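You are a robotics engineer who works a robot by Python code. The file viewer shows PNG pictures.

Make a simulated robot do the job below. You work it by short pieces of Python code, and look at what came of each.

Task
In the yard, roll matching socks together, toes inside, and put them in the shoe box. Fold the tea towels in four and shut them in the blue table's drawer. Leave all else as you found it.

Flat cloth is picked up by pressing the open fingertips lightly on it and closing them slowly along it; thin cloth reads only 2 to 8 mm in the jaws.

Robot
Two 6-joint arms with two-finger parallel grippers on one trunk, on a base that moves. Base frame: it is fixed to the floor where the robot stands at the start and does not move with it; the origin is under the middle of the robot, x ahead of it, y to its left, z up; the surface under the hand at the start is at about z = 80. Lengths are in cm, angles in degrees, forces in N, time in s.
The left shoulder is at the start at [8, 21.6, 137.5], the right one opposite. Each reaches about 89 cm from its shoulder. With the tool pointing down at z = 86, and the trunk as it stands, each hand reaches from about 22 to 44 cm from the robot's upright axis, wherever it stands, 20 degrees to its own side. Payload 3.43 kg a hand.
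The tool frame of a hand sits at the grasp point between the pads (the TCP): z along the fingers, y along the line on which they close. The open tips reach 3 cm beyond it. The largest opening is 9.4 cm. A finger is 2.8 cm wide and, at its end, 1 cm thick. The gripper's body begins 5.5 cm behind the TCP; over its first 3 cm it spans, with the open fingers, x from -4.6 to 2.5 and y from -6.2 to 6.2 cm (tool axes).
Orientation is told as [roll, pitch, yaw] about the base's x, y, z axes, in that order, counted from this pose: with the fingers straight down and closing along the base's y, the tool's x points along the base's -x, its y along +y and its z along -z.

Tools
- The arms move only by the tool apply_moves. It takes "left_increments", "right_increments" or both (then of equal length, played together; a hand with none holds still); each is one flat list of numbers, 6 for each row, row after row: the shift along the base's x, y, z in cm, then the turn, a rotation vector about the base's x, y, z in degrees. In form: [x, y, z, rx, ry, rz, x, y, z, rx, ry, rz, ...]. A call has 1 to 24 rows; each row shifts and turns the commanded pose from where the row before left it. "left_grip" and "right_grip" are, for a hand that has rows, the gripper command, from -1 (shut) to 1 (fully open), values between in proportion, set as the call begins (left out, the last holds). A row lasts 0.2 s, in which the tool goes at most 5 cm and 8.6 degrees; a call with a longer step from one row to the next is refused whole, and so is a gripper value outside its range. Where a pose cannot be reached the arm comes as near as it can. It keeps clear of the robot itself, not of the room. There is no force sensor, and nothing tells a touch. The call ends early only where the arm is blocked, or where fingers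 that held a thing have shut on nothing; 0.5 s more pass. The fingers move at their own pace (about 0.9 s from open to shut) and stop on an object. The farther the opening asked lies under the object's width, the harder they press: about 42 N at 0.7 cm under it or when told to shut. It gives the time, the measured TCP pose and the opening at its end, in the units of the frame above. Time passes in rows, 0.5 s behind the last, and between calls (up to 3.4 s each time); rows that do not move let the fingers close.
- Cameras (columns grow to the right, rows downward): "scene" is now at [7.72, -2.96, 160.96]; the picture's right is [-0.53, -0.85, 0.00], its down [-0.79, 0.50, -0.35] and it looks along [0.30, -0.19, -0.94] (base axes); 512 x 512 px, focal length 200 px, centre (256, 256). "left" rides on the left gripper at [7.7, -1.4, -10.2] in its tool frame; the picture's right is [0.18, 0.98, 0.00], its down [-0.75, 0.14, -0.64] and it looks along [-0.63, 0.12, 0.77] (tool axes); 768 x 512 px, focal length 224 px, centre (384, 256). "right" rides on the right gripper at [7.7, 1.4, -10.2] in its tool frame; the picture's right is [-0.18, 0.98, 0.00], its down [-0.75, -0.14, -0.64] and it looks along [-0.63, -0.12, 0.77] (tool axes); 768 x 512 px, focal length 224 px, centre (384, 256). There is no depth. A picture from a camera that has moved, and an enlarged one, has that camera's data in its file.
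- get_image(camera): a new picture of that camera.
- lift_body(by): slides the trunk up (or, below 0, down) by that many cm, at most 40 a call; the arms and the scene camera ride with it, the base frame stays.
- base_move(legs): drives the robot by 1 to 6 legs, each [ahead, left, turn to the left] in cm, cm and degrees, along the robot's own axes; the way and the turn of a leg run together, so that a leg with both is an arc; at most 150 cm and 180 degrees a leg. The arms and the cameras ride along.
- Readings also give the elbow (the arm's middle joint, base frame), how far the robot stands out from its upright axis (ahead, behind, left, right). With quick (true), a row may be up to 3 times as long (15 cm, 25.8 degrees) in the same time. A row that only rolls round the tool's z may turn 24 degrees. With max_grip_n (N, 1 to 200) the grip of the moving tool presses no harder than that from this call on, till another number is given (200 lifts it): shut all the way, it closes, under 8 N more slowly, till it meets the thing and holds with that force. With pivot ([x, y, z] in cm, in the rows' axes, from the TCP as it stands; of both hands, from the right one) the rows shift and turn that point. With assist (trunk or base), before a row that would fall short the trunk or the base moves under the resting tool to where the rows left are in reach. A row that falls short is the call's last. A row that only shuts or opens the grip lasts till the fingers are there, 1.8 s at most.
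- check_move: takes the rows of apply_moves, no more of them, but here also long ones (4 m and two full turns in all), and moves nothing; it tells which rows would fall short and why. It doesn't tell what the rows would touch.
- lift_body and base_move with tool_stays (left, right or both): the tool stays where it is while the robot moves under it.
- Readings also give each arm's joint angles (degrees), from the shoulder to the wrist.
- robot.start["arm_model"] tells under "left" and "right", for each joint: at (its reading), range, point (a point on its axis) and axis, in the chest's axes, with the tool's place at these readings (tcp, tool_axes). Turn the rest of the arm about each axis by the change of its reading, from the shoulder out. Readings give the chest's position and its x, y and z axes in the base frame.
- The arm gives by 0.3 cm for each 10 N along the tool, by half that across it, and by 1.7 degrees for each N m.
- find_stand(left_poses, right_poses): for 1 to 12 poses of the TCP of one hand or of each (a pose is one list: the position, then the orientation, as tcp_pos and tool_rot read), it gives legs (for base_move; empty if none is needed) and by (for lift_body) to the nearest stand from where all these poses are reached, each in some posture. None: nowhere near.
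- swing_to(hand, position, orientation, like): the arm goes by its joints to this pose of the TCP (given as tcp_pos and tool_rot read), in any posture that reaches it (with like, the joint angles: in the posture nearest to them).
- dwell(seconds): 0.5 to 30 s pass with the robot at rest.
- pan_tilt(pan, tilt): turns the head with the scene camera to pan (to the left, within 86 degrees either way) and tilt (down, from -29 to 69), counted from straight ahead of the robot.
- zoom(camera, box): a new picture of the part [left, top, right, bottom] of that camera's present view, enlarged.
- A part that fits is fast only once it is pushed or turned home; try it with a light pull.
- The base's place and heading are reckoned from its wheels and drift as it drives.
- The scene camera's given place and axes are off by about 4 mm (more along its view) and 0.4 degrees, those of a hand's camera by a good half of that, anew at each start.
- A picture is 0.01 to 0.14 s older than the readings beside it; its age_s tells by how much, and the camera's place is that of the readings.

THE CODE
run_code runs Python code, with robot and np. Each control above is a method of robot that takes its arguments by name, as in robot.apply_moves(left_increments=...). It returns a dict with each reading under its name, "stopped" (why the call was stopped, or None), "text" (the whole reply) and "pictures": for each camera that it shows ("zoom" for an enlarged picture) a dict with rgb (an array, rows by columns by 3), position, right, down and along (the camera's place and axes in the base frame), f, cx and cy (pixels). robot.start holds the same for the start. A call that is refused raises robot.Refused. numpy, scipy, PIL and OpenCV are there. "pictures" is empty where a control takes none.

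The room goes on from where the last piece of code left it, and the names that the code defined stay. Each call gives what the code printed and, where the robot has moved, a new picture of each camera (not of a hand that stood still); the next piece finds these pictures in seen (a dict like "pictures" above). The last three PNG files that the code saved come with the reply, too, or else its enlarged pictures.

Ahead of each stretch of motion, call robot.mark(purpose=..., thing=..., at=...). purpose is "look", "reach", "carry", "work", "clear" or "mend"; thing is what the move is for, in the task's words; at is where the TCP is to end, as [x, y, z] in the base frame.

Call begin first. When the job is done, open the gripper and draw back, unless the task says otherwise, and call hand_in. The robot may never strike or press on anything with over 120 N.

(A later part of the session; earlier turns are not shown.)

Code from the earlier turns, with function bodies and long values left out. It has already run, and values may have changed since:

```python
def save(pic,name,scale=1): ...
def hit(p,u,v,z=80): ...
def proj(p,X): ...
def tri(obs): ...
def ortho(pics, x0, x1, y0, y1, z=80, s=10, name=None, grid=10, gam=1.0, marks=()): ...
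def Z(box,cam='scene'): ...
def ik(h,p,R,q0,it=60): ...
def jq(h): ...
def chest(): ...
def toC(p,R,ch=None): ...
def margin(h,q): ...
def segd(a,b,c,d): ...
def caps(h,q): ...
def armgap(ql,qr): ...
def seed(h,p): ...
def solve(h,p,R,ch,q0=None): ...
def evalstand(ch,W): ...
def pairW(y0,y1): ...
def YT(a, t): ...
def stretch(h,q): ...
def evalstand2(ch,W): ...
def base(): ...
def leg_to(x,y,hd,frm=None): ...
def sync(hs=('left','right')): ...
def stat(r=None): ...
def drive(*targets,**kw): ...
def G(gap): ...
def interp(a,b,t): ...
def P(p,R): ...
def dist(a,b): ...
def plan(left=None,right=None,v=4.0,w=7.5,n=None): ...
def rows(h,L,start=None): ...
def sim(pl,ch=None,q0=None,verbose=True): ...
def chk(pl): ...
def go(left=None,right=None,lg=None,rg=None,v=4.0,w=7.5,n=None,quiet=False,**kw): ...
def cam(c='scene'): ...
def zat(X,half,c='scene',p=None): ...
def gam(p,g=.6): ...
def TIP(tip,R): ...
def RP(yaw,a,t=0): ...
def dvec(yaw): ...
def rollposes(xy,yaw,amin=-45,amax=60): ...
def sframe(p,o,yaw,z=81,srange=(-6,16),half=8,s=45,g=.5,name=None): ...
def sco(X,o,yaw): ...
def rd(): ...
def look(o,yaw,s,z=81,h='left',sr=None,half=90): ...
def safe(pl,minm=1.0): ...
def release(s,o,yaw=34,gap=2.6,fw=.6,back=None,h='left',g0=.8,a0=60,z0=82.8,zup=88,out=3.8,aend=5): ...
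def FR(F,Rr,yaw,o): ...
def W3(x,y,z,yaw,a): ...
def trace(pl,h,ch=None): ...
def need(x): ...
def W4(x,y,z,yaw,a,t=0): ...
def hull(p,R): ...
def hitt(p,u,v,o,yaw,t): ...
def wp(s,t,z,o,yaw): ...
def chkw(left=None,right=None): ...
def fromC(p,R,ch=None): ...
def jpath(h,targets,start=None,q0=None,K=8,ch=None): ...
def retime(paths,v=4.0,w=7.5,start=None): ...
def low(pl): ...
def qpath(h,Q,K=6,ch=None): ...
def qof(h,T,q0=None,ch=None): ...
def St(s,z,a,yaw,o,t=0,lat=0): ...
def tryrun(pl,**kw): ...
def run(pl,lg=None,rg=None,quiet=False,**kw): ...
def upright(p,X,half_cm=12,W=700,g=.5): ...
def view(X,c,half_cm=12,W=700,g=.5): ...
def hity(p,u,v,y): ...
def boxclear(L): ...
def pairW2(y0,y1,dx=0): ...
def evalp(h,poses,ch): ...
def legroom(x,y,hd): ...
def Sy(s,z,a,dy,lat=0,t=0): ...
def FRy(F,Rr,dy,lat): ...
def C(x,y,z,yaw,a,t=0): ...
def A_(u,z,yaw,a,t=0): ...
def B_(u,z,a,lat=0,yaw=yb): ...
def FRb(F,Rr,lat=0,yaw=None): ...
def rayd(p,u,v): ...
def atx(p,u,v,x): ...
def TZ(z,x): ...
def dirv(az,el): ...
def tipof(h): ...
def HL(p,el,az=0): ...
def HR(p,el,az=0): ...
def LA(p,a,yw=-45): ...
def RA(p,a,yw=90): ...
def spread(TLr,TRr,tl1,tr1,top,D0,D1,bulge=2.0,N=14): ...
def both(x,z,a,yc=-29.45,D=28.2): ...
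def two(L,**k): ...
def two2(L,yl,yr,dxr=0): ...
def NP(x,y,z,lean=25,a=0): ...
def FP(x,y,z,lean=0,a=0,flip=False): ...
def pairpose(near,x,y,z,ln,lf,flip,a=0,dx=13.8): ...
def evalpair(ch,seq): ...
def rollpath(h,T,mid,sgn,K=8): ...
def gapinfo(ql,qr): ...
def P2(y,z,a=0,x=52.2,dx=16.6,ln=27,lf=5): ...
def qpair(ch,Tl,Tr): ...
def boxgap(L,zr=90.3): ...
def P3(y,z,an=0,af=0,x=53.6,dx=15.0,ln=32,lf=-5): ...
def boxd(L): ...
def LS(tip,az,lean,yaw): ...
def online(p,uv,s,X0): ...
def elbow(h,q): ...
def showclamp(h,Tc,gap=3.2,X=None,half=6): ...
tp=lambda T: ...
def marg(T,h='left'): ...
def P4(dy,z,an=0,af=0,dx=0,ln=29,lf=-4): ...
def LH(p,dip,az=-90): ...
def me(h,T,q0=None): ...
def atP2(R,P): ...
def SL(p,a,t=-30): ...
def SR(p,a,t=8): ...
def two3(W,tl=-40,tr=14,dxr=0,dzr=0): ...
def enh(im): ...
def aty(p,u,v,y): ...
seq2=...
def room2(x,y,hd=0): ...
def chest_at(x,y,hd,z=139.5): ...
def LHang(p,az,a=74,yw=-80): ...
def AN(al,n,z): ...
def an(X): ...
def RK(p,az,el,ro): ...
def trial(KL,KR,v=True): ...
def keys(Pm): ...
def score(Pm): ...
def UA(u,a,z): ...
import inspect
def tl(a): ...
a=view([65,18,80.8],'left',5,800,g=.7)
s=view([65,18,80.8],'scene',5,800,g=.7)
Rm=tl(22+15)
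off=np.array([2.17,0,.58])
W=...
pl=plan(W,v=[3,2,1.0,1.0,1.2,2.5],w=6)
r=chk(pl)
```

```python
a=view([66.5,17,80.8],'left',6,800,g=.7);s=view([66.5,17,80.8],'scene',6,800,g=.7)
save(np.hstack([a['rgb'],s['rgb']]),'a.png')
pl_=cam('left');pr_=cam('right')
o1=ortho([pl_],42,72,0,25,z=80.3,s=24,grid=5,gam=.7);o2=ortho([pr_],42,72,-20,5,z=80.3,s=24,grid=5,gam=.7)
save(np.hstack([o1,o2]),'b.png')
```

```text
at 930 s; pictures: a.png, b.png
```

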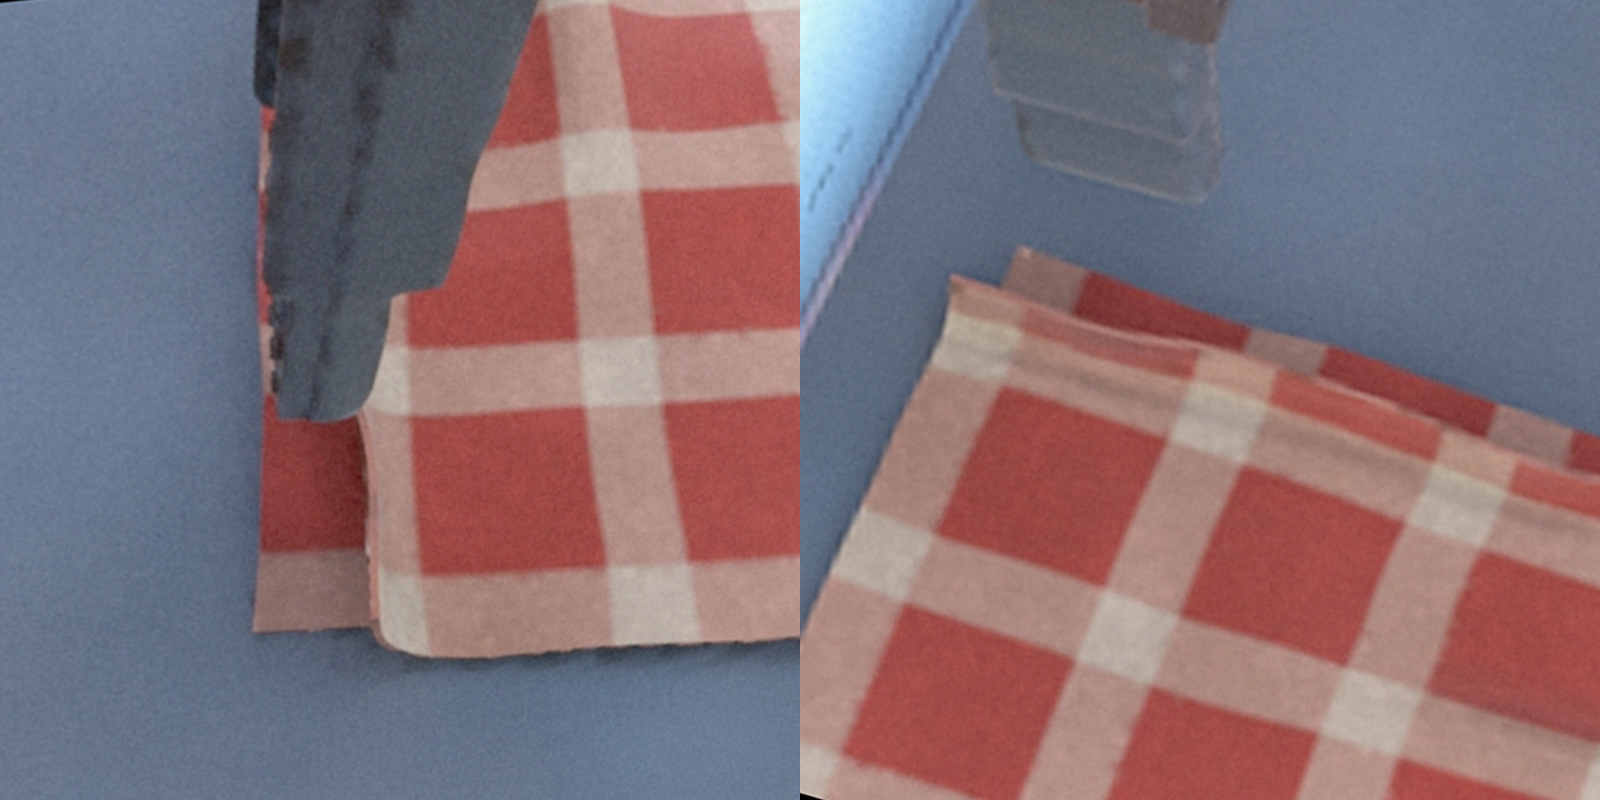

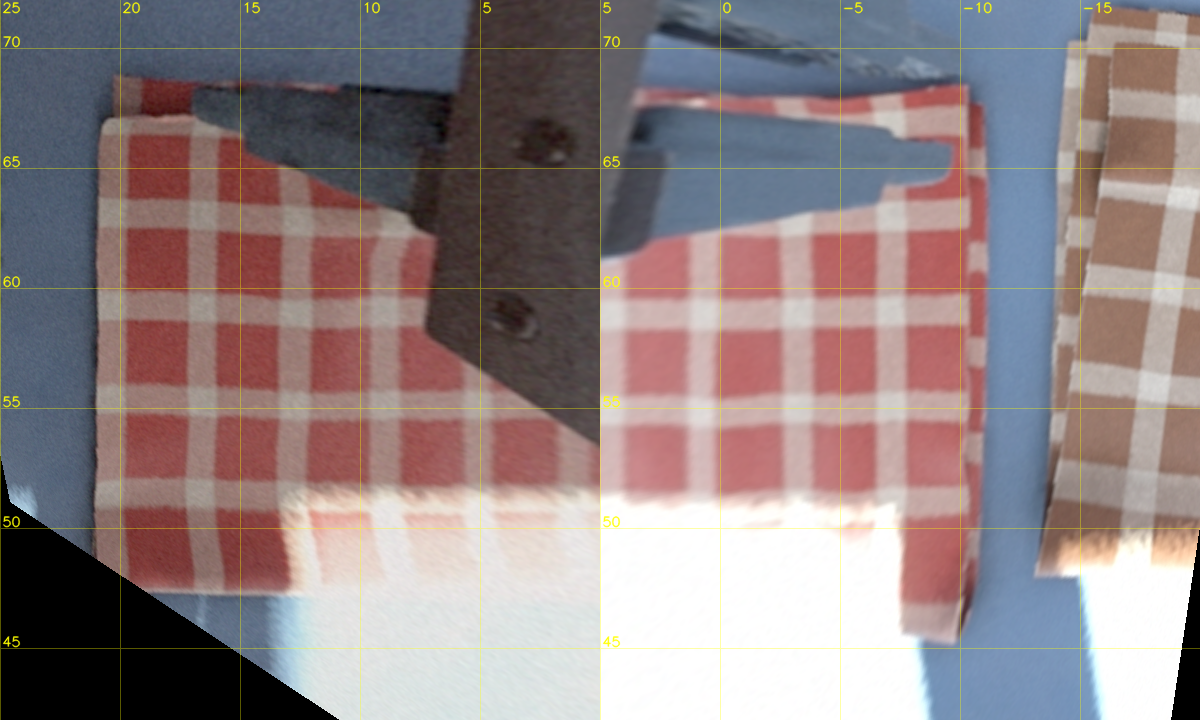

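```python
xn,yn,xf,yf=49.0,5.7,64.8,5.4
vr=TIP([xn+7,yn-9,87],YT(42,17));vl=TIP([xf+1.5,yf+6.8,86],YT(-138,2))
L0,R0_=P4(0,82.6)
pl=plan([vl,L0],[vr,R0_],v=3.5,w=8)
print(len(pl['left']),low(pl));r=chk(pl)
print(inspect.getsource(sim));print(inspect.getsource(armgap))
print(sim(pl))
```

```text
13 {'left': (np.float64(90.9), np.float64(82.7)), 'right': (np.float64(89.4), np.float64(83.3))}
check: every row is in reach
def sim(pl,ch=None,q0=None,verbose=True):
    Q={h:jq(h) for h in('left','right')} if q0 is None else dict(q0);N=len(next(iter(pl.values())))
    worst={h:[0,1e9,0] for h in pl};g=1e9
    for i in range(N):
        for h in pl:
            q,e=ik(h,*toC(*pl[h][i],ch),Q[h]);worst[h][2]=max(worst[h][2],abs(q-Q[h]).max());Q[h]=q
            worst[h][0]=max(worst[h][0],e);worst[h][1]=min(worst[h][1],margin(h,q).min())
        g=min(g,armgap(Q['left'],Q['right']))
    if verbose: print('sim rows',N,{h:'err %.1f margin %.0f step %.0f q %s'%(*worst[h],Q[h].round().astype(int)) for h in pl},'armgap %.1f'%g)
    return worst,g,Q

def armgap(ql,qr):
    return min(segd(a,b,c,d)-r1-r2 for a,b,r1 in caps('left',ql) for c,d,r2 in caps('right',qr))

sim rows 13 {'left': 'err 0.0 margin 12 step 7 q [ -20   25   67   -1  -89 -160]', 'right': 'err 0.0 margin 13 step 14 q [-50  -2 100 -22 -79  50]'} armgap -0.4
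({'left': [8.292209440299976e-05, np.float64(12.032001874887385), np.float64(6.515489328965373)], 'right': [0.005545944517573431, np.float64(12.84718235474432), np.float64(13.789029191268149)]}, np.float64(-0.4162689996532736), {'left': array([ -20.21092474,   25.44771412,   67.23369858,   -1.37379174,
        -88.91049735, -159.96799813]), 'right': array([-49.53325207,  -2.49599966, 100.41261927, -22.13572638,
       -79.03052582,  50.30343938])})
at 930 s; pictures: scene
```

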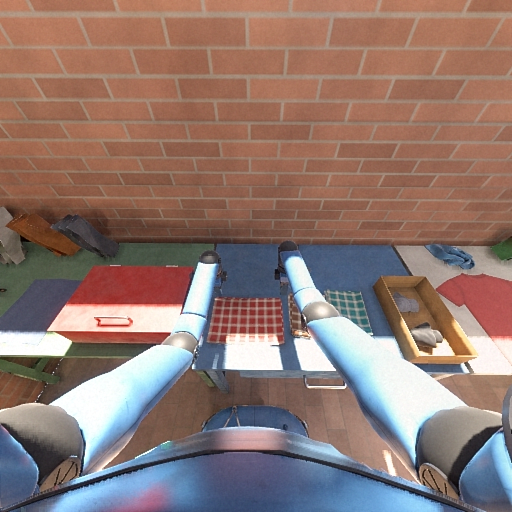

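```python
seq1=[(0,79.75),(0,85,7,-4),(.8,90,14,-7,0,31,-4),(1.8,94.8,20,-9,.5,33,-5)]
seqall=seq1+seq2+[(-17.3,82.1,6,4,0,27,-10),(-17.5,86,3,0,0,27,-8)]
Ls=[vl,L0]+[P4(*s)[0] for s in seqall];Rs=[vr,R0_]+[P4(*s)[1] for s in seqall]
r=robot.check_move(left_increments=rows('left',Ls),right_increments=rows('right',Rs));print(r['text'][:800])
Q={h:jq(h) for h in('left','right')};ch=chest()
for l,r_ in zip(Ls,Rs):
    Q['left'],e1=ik('left',*toC(*l,ch),Q['left'],80);Q['right'],e2=ik('right',*toC(*r_,ch),Q['right'],80)
    d=np.min(np.linalg.norm(hull(*l)[:,None]-hull(*r_)[None],axis=-1))
    print(round(armgap(Q['left'],Q['right']),1),round(d,1),Q['left'].round(),Q['right'].round())
```

```text
every row is in reach
11.8 12.8 [ -11.   28.   69.    2.  -98. -127.] [-19.   4. 104.   6. -92. -22.]
-0.4 10.5 [ -20.   25.   67.   -1.  -89. -160.] [-50.  -2. 100. -22. -79.  50.]
0.8 10.5 [ -20.   26.   61.   -1.  -83. -160.] [-50.  -2.  95. -23. -74.  52.]
2.1 10.6 [ -18.   24.   73.    3.  -92. -161.] [-47.  -5. 107. -17. -77.  49.]
3.4 11.3 [ -16.   24.   82.    6. -101. -162.] [-46.  -7. 116. -13. -79.  49.]
1.8 11.1 [ -14.   25.   89.    8. -107. -163.] [-45.  -6. 123. -11. -80.  49.]
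1.1 11.1 [ -10.   24.   90.    8. -107. -167.] [-49.  -3. 118. -12. -79.  53.]
1.9 11.1 [ -14.   24.   87.    6. -105. -164.] [-46.  -5. 119. -11. -79.  51.]
3.1 10.9 [ -21.   26.   83.    2. -102. -159.] [-41. -10. 122. -10. -79.  45.]
3.8 10.4 [ -26.   28.   77.   -3.  -98. -155.] [-37. -13. 122.  -9. -77.  40.]
4.4 10.0 [ -31.   31.   67.   -8.  -93. -150.] [-31. -16. 120.  -6. -73.  35.]
5.7 9.6 [ -36.   37.   50.  -12.  -84. -144.] [-22. -19. 117.  -0. -67.  26.]
7.1 9.0 [ -40.   46.   27.  -16.  -73. -137.] [-14. -20. 113.   6. -63.  17.]
6.3 9.0 [ -39.   44.   33.  -10.  -72. -139.] [-16. -19. 115.  -2. -68.  18.]
5.6 9.4 [ -37.   40.   48.   -5.  -82. -142.] [-18. -18. 121.  -6. -77.  19.]
at 930 s; pictures: scene
```

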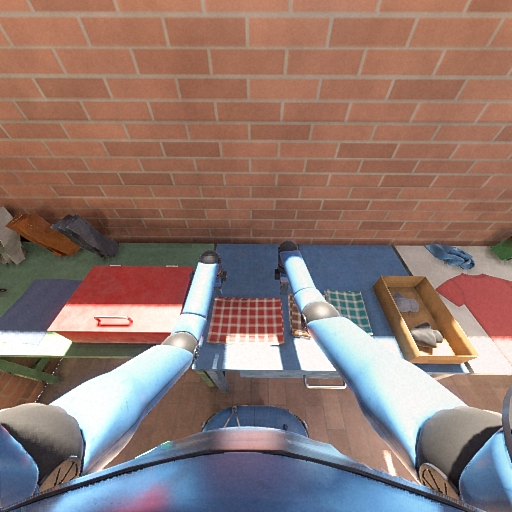

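```python
def gaps(l,r_):
    ql,_=ik('left',*toC(*l,ch),np.array([-20,25,67,-1,-89,-160.]),80);qr,_=ik('right',*toC(*r_,ch),np.array([-50,-2,100,-22,-79,50.]),80)
    L=[(round(segd(a,b,c,d)-r1-r2,1),i,j) for i,(a,b,r1) in enumerate(caps('left',ql)) for j,(c,d,r2) in enumerate(caps('right',qr))]
    return [(float(g),i,j) for g,i,j in sorted(L)[:3]],ql.round(),qr.round()
for ln in(22,25,29,33):
    for lf in(-8,-4,0,4):
        print(ln,lf,gaps(*P4(0,82.6,ln=ln,lf=lf)))
```

```text
22 -8 ([(-2.2, 1, 2), (-2.0, 1, 1), (3.2, 0, 2)], array([ -21.,   23.,   72.,   -3.,  -87., -159.]), array([-46.,   0.,  99., -16., -84.,  46.]))
22 -4 ([(-1.6, 1, 2), (-1.4, 1, 1), (2.2, 0, 2)], array([ -20.,   25.,   67.,   -1.,  -89., -160.]), array([-46.,   0.,  99., -16., -84.,  46.]))
22 0 ([(-1.0, 1, 2), (-0.8, 1, 1), (1.5, 0, 2)], array([ -20.,   29.,   62.,   -0.,  -91., -161.]), array([-46.,   0.,  99., -16., -84.,  46.]))
22 4 ([(-0.3, 1, 2), (-0.1, 1, 1), (1.1, 0, 2)], array([ -19.,   32.,   57.,    1.,  -92., -161.]), array([-46.,   0.,  99., -16., -84.,  46.]))
25 -8 ([(-1.7, 1, 2), (-1.5, 1, 1), (2.6, 0, 2)], array([ -21.,   23.,   72.,   -3.,  -87., -159.]), array([-48.,  -1., 100., -18., -82.,  48.]))
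25 -4 ([(-1.1, 1, 2), (-0.9, 1, 1), (1.8, 0, 2)], array([ -20.,   25.,   67.,   -1.,  -89., -160.]), array([-48.,  -1., 100., -18., -82.,  48.]))
25 0 ([(-0.5, 1, 2), (-0.3, 1, 1), (1.2, 0, 2)], array([ -20.,   29.,   62.,   -0.,  -91., -161.]), array([-48.,  -1., 100., -18., -82.,  48.]))
25 4 ([(0.4, 1, 2), (0.6, 1, 1), (1.0, 0, 2)], array([ -19.,   32.,   57.,    1.,  -92., -161.]), array([-48.,  -1., 100., -18., -82.,  48.]))
29 -8 ([(-0.9, 1, 2), (-0.7, 1, 1), (2.0, 0, 2)], array([ -21.,   23.,   72.,   -3.,  -87., -159.]), array([-50.,  -2., 100., -22., -79.,  50.]))
29 -4 ([(-0.4, 1, 2), (-0.2, 1, 1), (1.4, 0, 2)], array([ -20.,   25.,   67.,   -1.,  -89., -160.]), array([-50.,  -2., 100., -22., -79.,  50.]))
29 0 ([(0.4, 1, 2), (0.6, 1, 1), (1.0, 0, 2)], array([ -20.,   29.,   62.,   -0.,  -91., -161.]), array([-50.,  -2., 100., -22., -79.,  50.]))
29 4 ([(1.1, 0, 2), (1.2, 1, 2), (1.3, 0, 1)], array([ -19.,   32.,   57.,    1.,  -92., -161.]), array([-50.,  -2., 100., -22., -79.,  50.]))
33 -8 ([(-0.2, 1, 2), (-0.0, 1, 1), (1.7, 0, 2)], array([ -21.,   23.,   72.,   -3.,  -87., -159.]), array([-51.,  -4., 101., -26., -76.,  53.]))
33 -4 ([(0.5, 1, 2), (0.7, 1, 1), (1.3, 0, 2)], array([ -20.,   25.,   67.,   -1.,  -89., -160.]), array([-51.,  -4., 101., -26., -76.,  53.]))
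33 0 ([(1.2, 0, 2), (1.2, 1, 2), (1.4, 0, 1)], array([ -20.,   29.,   62.,   -0.,  -91., -161.]), array([-51.,  -4., 101., -26., -76.,  53.]))
33 4 ([(1.5, 0, 2), (1.7, 0, 1), (2.1, 1, 2)], array([ -19.,   32.,   57.,    1.,  -92., -161.]), array([-51.,  -4., 101., -26., -76.,  53.]))
at 930 s; pictures: none, as the robot has not moved
```

```python
robot.mark(purpose='reach',thing='red tea towel',at=[xn-1.5,yn,83])
L0,R0_=P4(0,82.6,ln=31,lf=-1)
pl=plan([vl,L0],[vr,R0_],v=3.5,w=8)
r=chk(pl)
if 'every row' in r['text']:
    run(pl,lg=4.7,rg=4.7)
    pl_=cam('left');pr_=cam('right')
    o1=ortho([pl_],42,72,-14,24,z=80.3,s=20,grid=5,gam=.7,marks=[(xf,yf),(xn,yn)]);o2=ortho([pr_],42,72,-14,24,z=80.3,s=20,grid=5,gam=.7,marks=[(xf,yf),(xn,yn)])
    save(np.hstack([o1,o2]),'b.png')
```

```text
check: every row is in reach
t=933.5 base [7.62, 1.53, 0.2] chestz 139.5
 l [64.71, 5.37, 85.61] [0.1, 0.9, -179.9] gap 4.53 q [-20, 28, 64, 0, -90, -160]
 r [47.48, 5.67, 85.9] [0.4, -31.3, 0.0] gap 4.66 q [-50, -4, 101, -24, -77, 52]
at 934 s; pictures: scene, right, left, b.png
```

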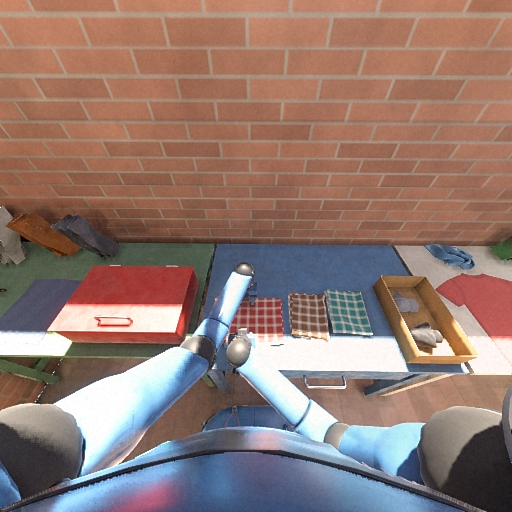

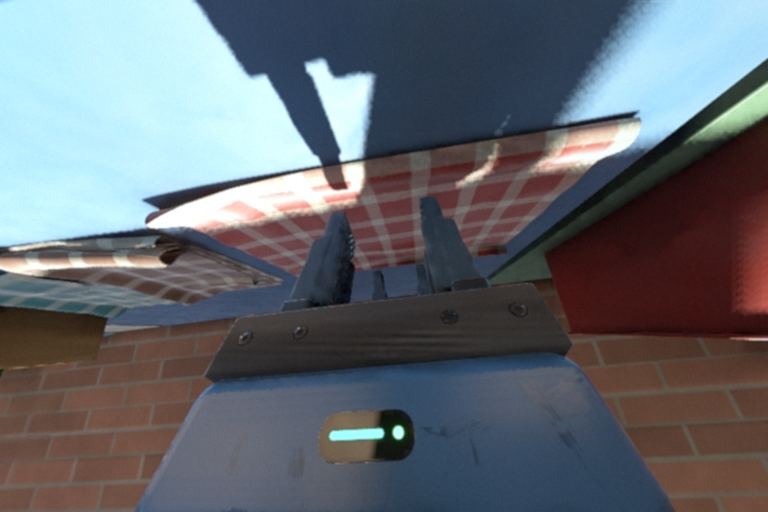

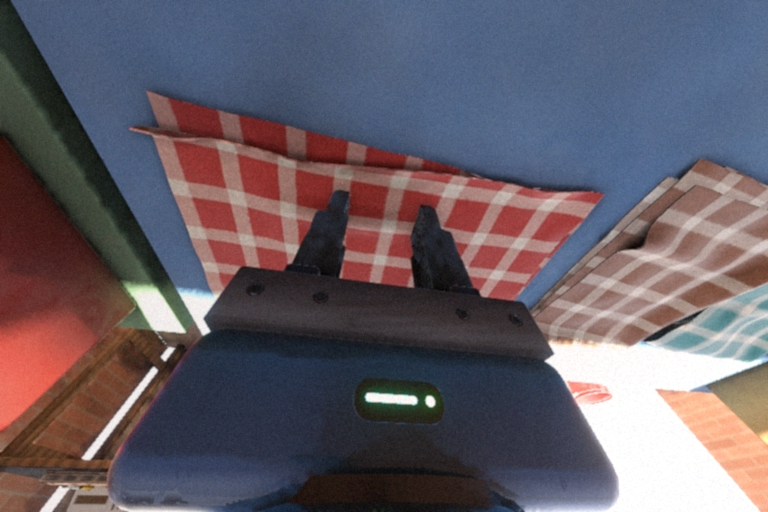

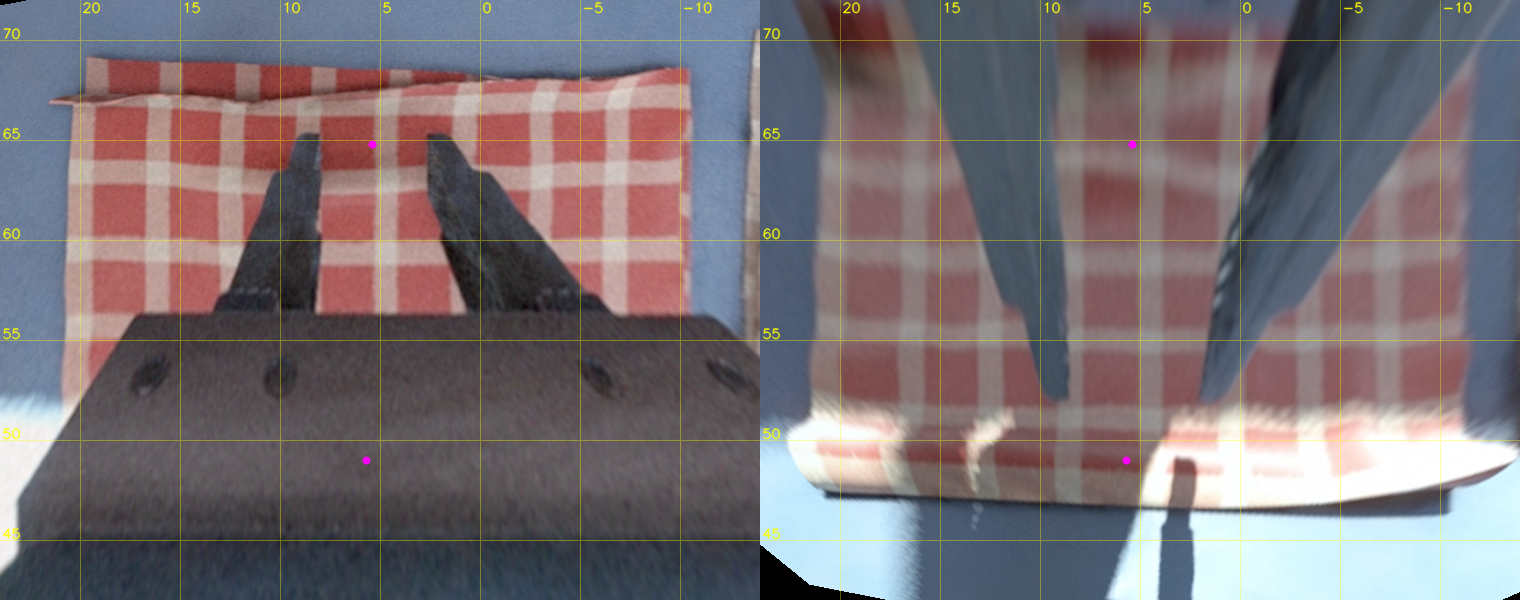

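```python
yf,yn=5.1,5.6
Lp=P4(0,79.75,ln=31,lf=-2)[0];Rp=P4(0,79.65,ln=31,lf=-2)[1]
robot.mark(purpose='work',thing='red tea towel',at=list(Rp[0]))
go([Lp],[Rp],v=1.0,quiet=True)
for g_,n_ in((3.2,2),(1.6,2),(0,3)):
    go([Lp],[Rp],lg=g_,rg=g_,n=[n_],quiet=True)
stat()
a=view([xf+1,yf,81],'left',6,700,g=.7);b=view([xn-1,yn,81],'right',6,700,g=.7)
save(np.hstack([a['rgb'],b['rgb']]),'a.png')
```

```text
t=938.7 base [7.62, 1.53, 0.2] chestz 139.5
 l [64.69, 5.05, 83.28] [0.2, 1.9, -179.8] gap 0.22 q [-20, 28, 58, 0, -85, -160]
 r [47.43, 5.75, 83.44] [0.5, -31.8, -0.3] gap 0.86 q [-50, -3, 96, -25, -73, 54]
at 939 s; pictures: scene, right, left, a.png
```

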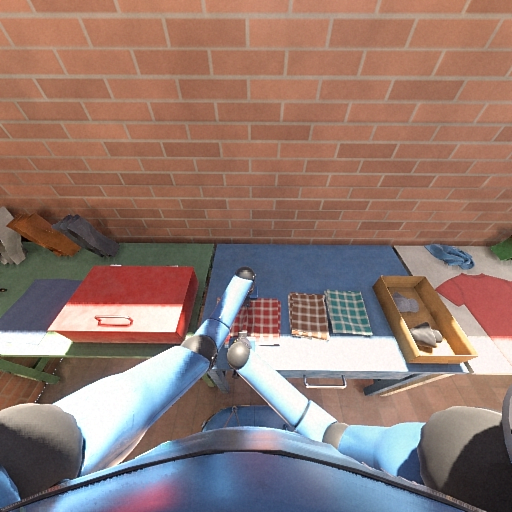

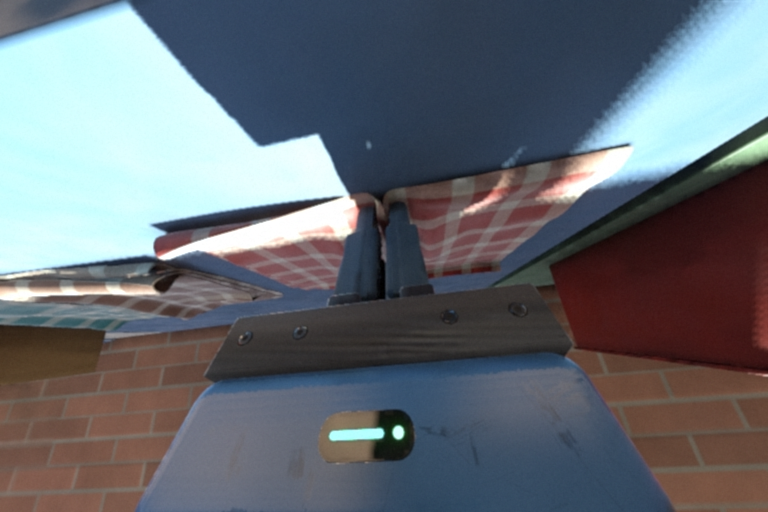

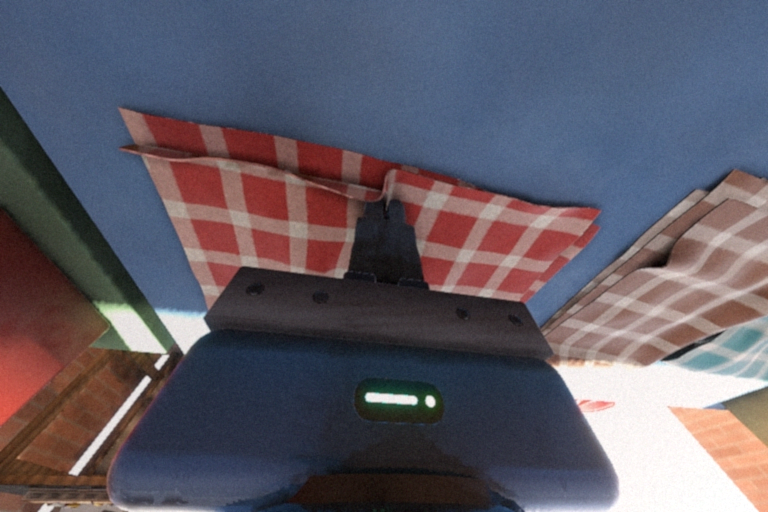

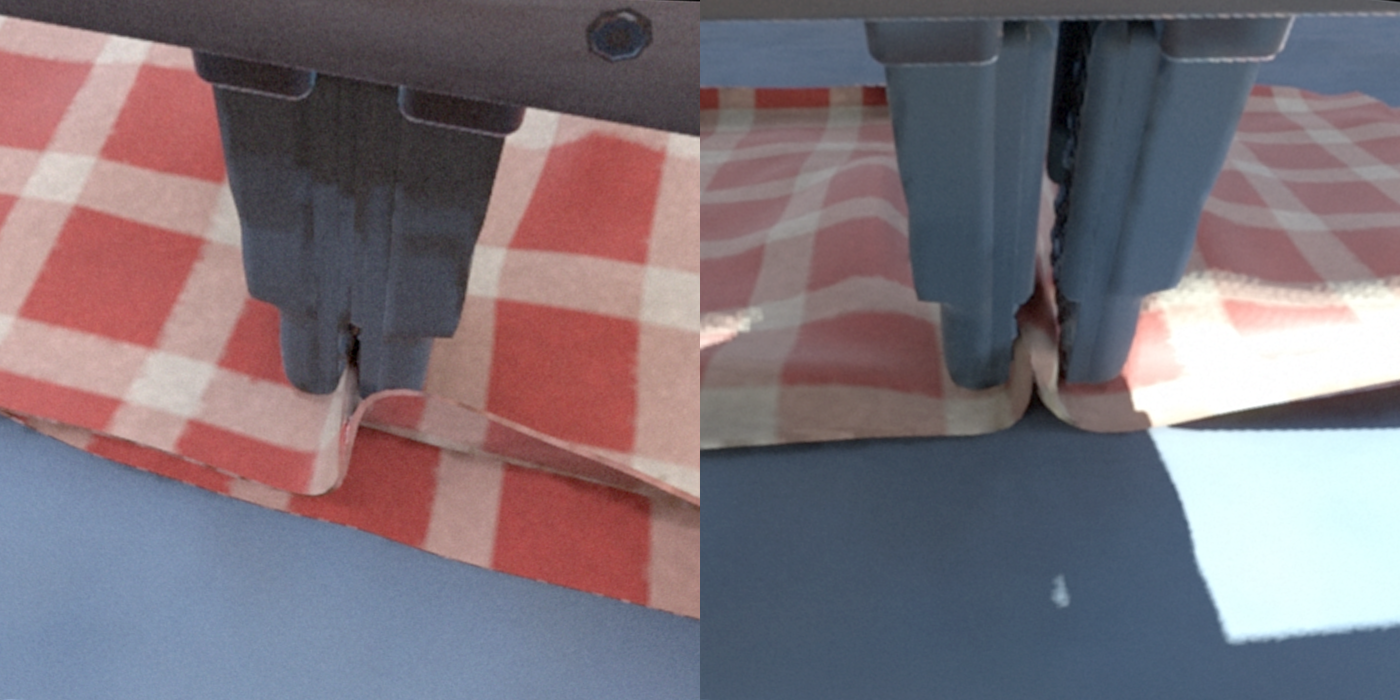

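```python
import linecache
ks=sorted([k for k in linecache.cache if k.startswith('code')],key=lambda k:int(k[4:]))
pl_=cam('left');pr_=cam('right')
o1=ortho([pl_],42,72,-14,24,z=80.3,s=20,grid=5,gam=.7);o2=ortho([pr_],42,72,-14,24,z=80.3,s=20,grid=5,gam=.7)
save(np.hstack([o1,o2]),'b.png')
z=Z([100,90,620,300],'left');save(gam(z,.7),'a.png',2)
s=view([58,4,81],'scene',18,900,g=.7);save(s,'c.png')
```

```text
at 939 s; pictures: b.png, a.png, c.png
```

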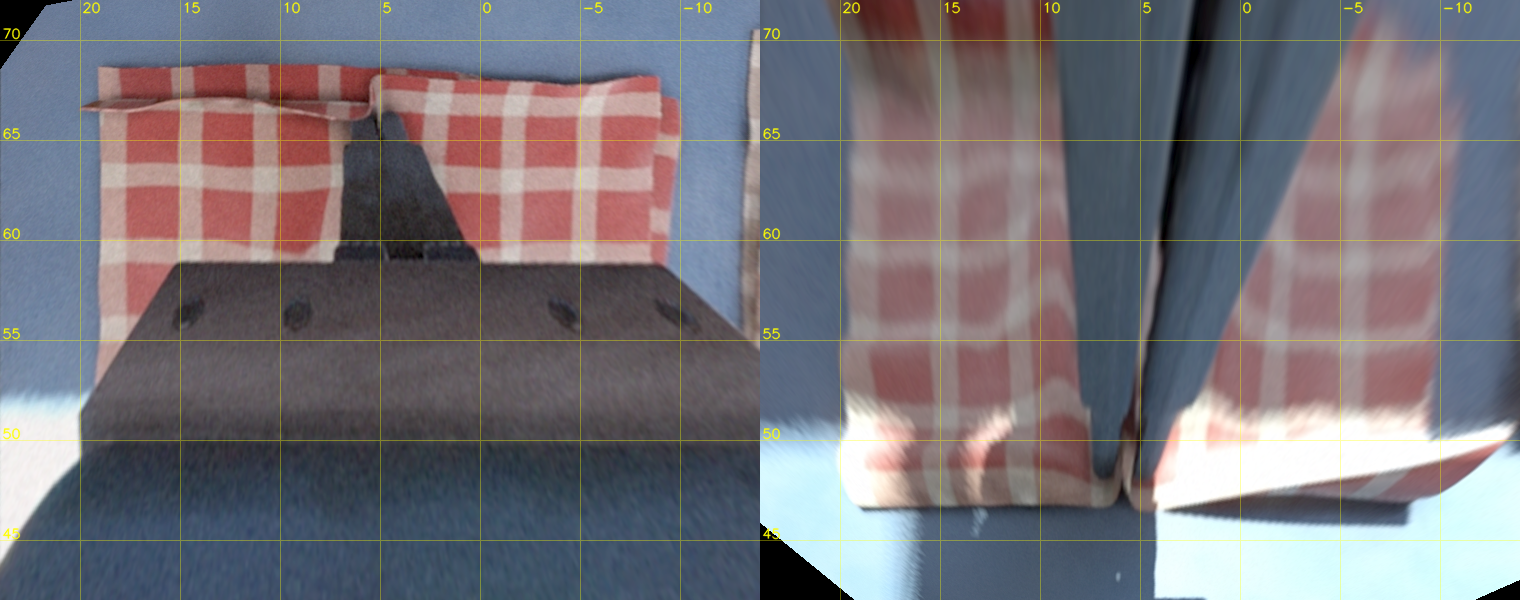

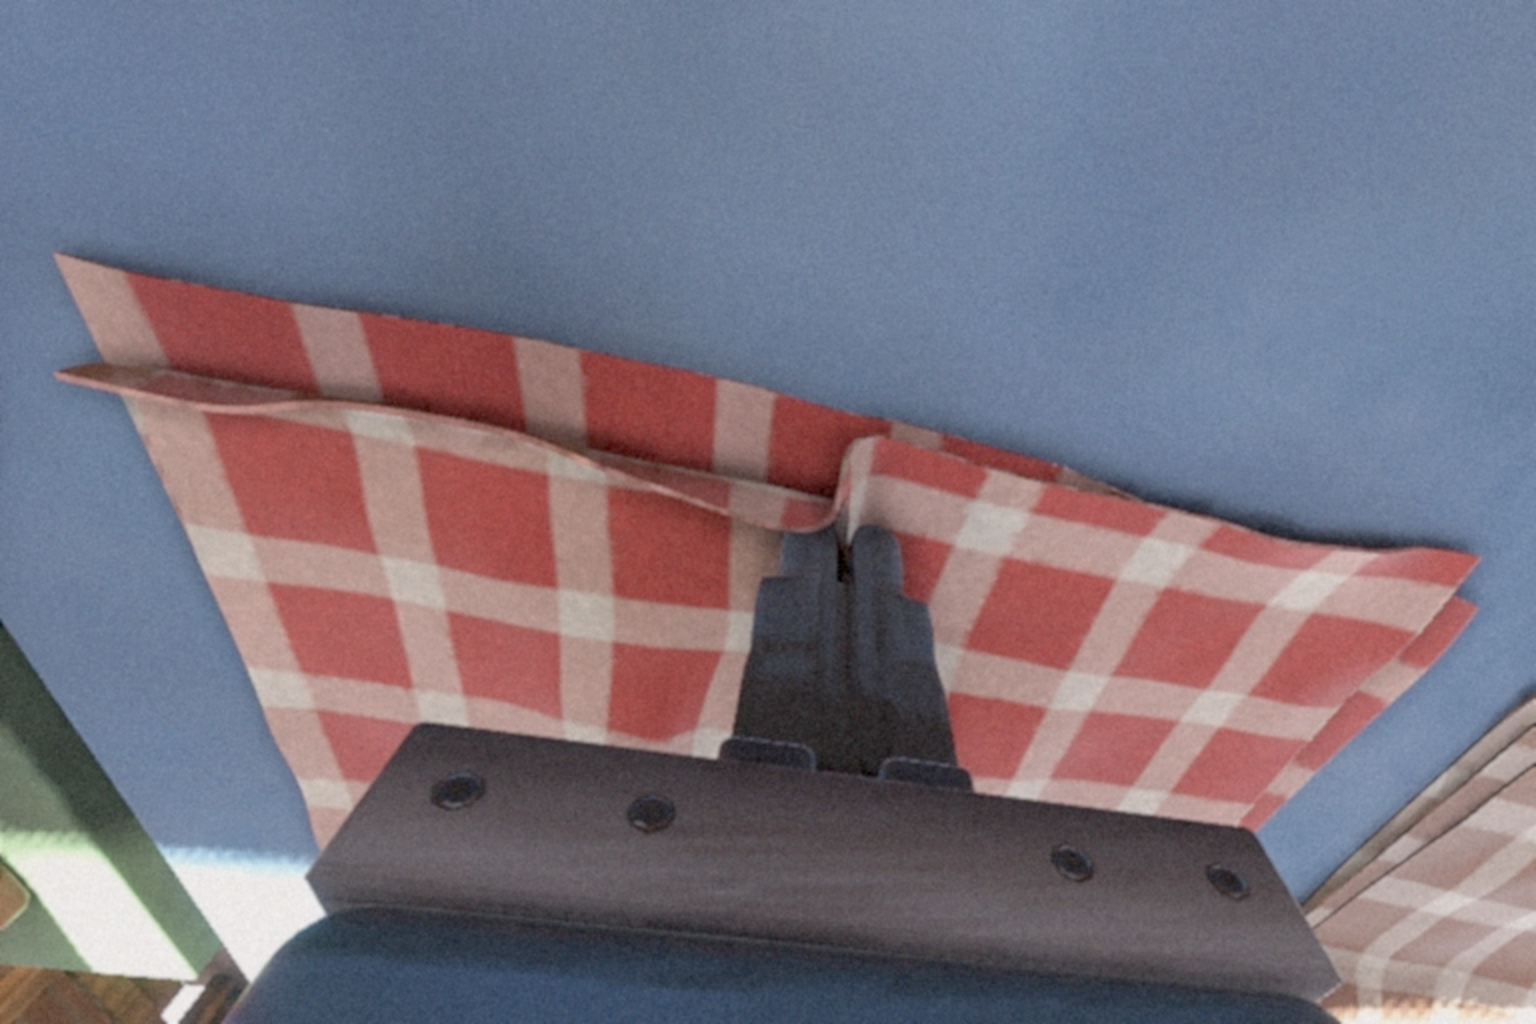

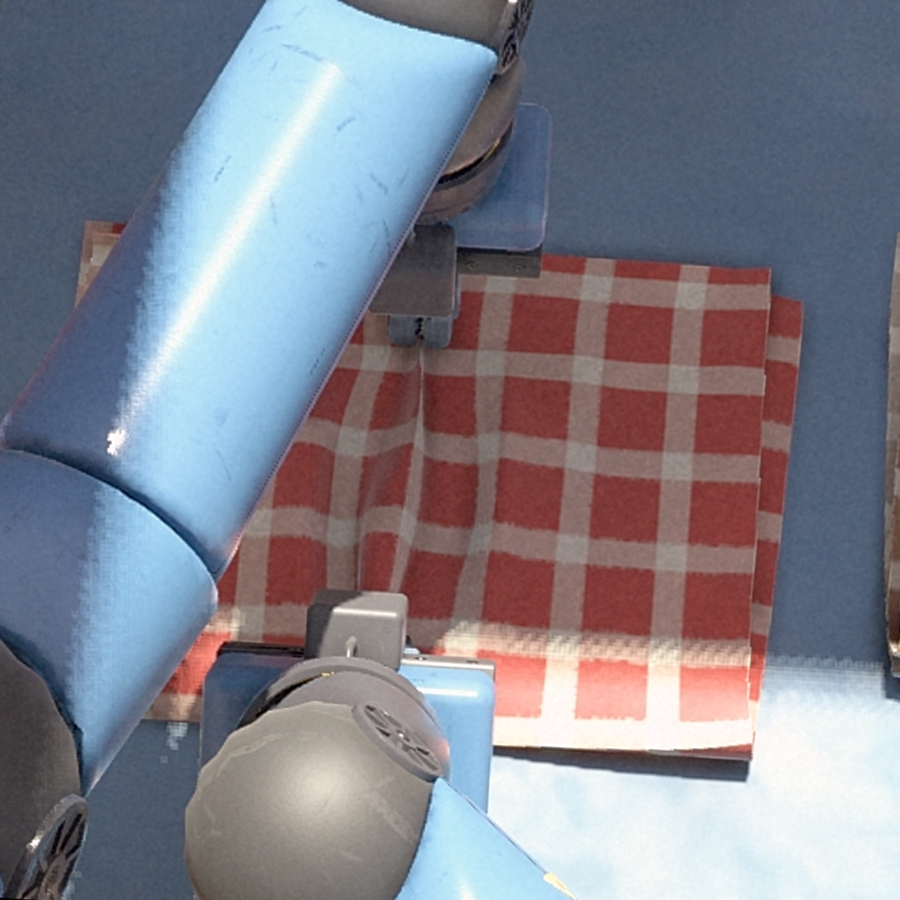

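```python
robot.mark(purpose='mend',thing='red tea towel, pinch both layers anew',at=[68.3,5.1,83])
Lq=FP(xf,yf,80.0,-2,0,True)
pl=plan([Lq,FP(xf+.3,yf,82.4,-3,0,True),FP(69.3,yf,82.4,-6,0,True)],v=2.3)
r=chk(pl)
go([Lq],lg=5.0,n=[3],quiet=True)
go([FP(xf+.3,yf,82.4,-3,0,True),FP(69.3,yf,82.4,-6,0,True)],v=2.3)
pl_=cam('left');z=Z([200,130,560,330],'left')
o1=ortho([pl_,z],60,74,-12,22,z=80.2,s=45,grid=1,gam=.7,name='b.png')
save(gam(z,.7),'a.png',1.8)
```

```text
check: every row is in reach
t=942.7 base [7.62, 1.53, 0.2] chestz 139.5
 l [68.95, 5.05, 85.52] [0.3, 5.8, -179.8] gap 5.02 q [-19, 33, 54, -2, -82, -161]
 r [47.45, 5.75, 83.44] [0.5, -31.7, -0.3] gap 0.86 q [-50, -3, 96, -25, -73, 54]
at 943 s; pictures: scene, left, b.png, a.png
```

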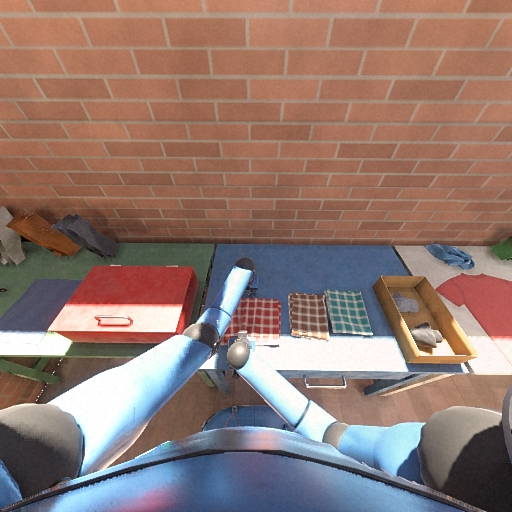

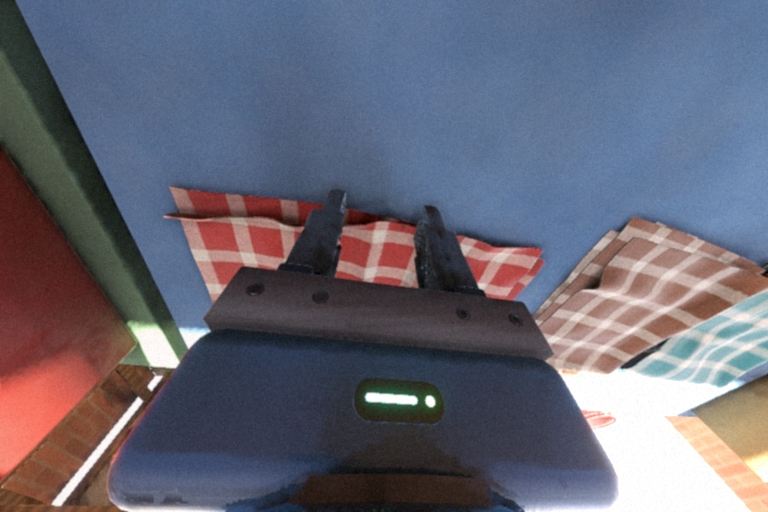

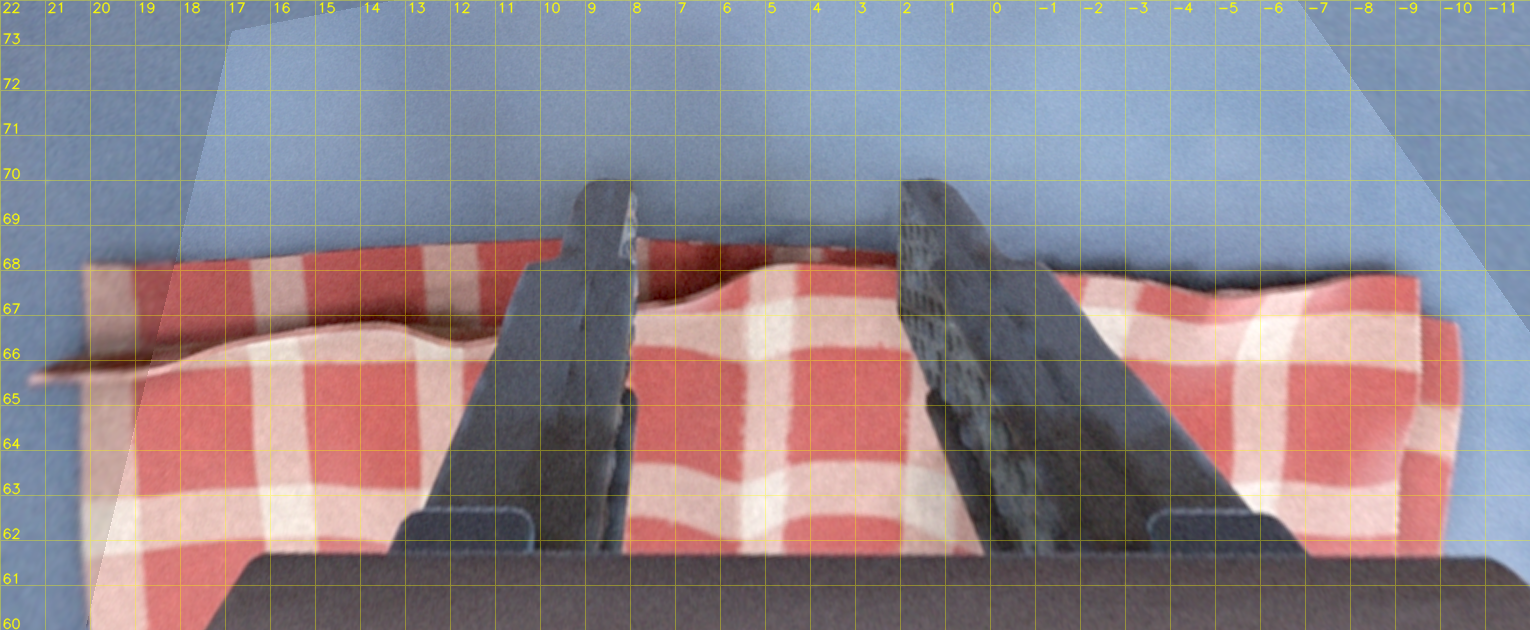

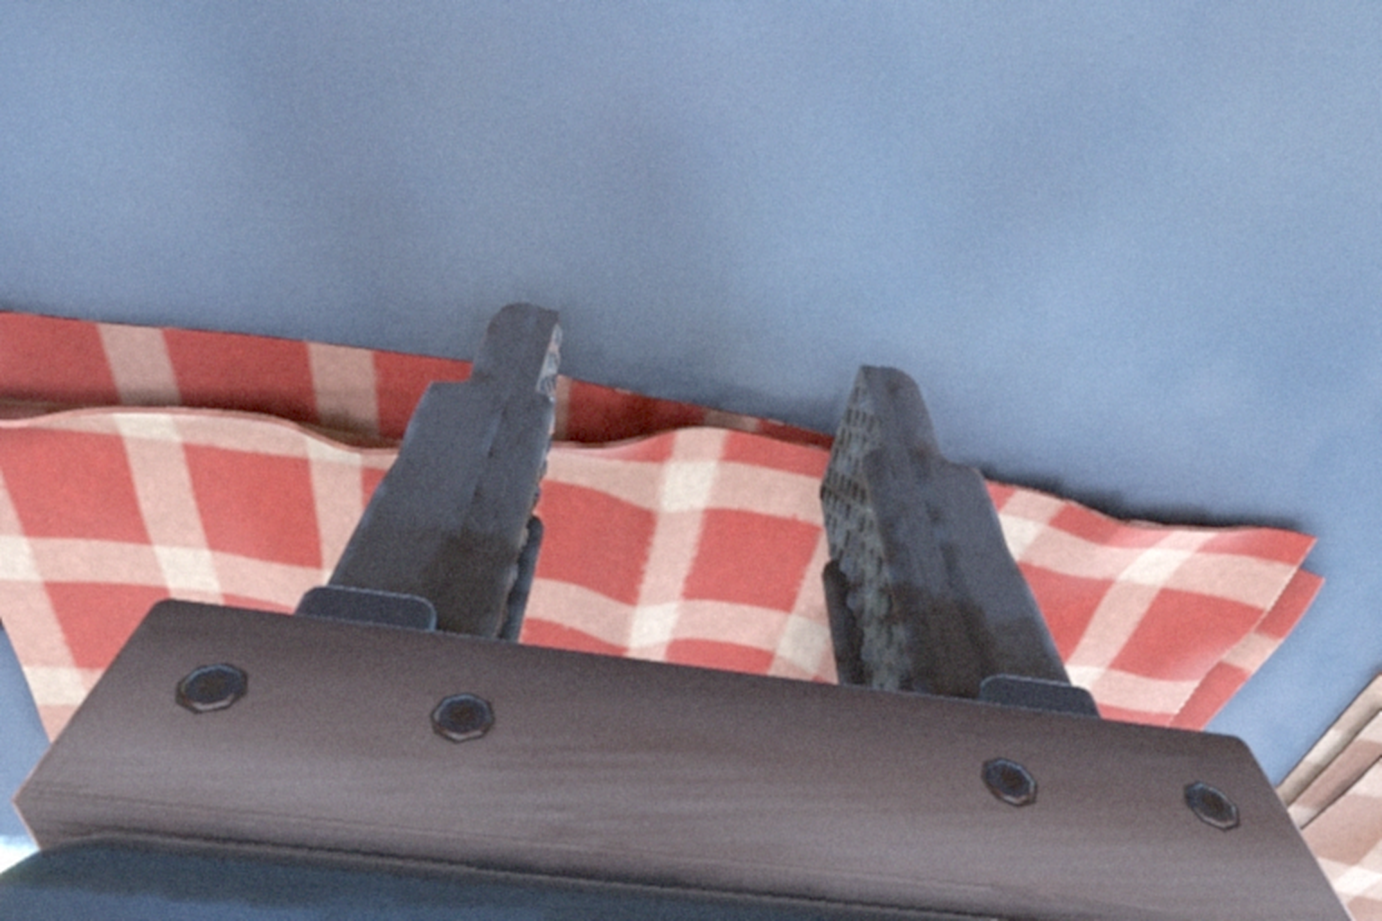

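```python
yf=4.9
Lp=FP(68.3,yf,79.8,-6,0,True)
go([FP(69.15,yf,80.5,-6,0,True),FP(68.3,yf,80.45,-6,0,True),Lp],v=1.0,quiet=True)
go([Lp],lg=3.4,n=[1],quiet=True)
go([Lp],lg=1.9,n=[1])
A=view([68,yf,81],'left',4,900,.6);save(A,'a.png')
```

```text
t=945.7 base [7.63, 1.53, 0.2] chestz 139.5
 l [68.06, 4.73, 83.39] [0.6, 6.3, -179.7] gap 1.91 q [-20, 32, 52, -2, -78, -160]
 r [47.43, 5.73, 83.44] [0.5, -31.8, -0.3] gap 0.86 q [-50, -3, 96, -25, -73, 54]
at 946 s; pictures: scene, left, a.png
```

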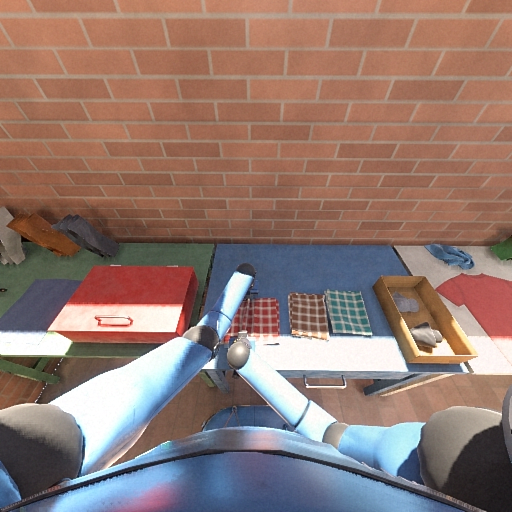

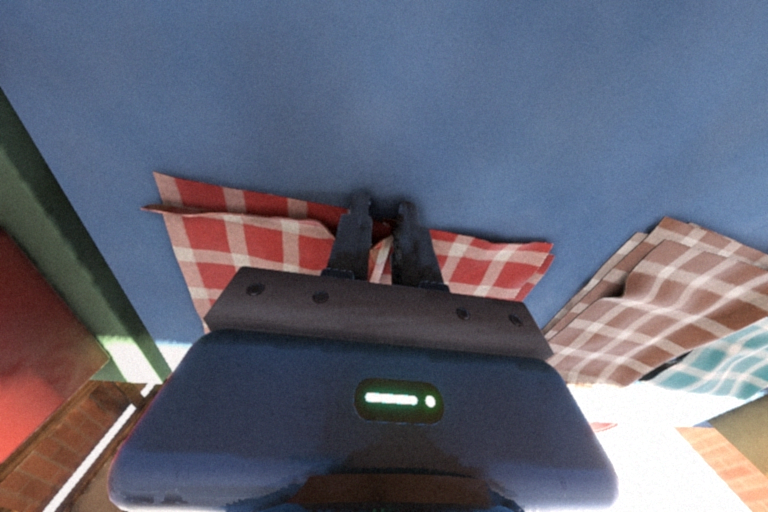

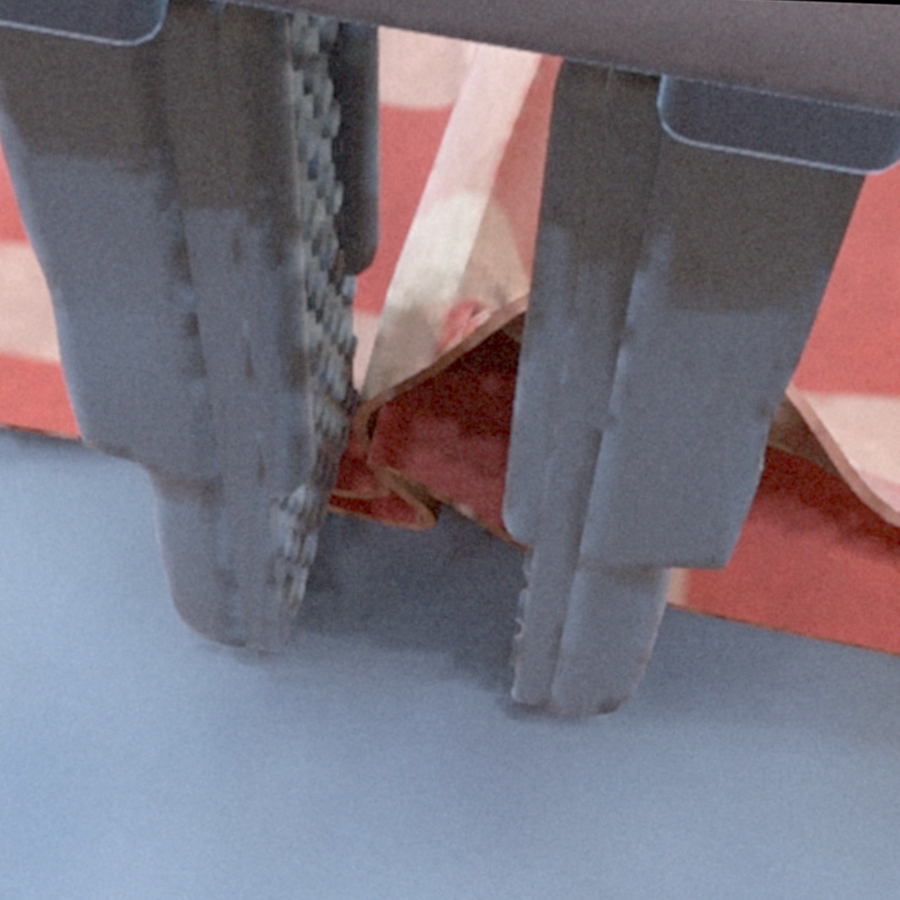

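```python
go([Lp],lg=0,n=[2])
A=view([68,yf,81],'left',4,900,.6);save(A,'a.png')
s=view([62,4,81],'scene',12,900,g=.7);save(s,'c.png')
```

```text
t=947.1 base [7.62, 1.53, 0.2] chestz 139.5
 l [68.04, 4.85, 83.4] [0.4, 6.1, -179.6] gap 0.31 q [-20, 32, 52, -2, -78, -160]
 r [47.43, 5.74, 83.44] [0.4, -31.8, -0.3] gap 0.84 q [-50, -3, 96, -25, -73, 54]
at 947 s; pictures: scene, left, a.png, c.png
```

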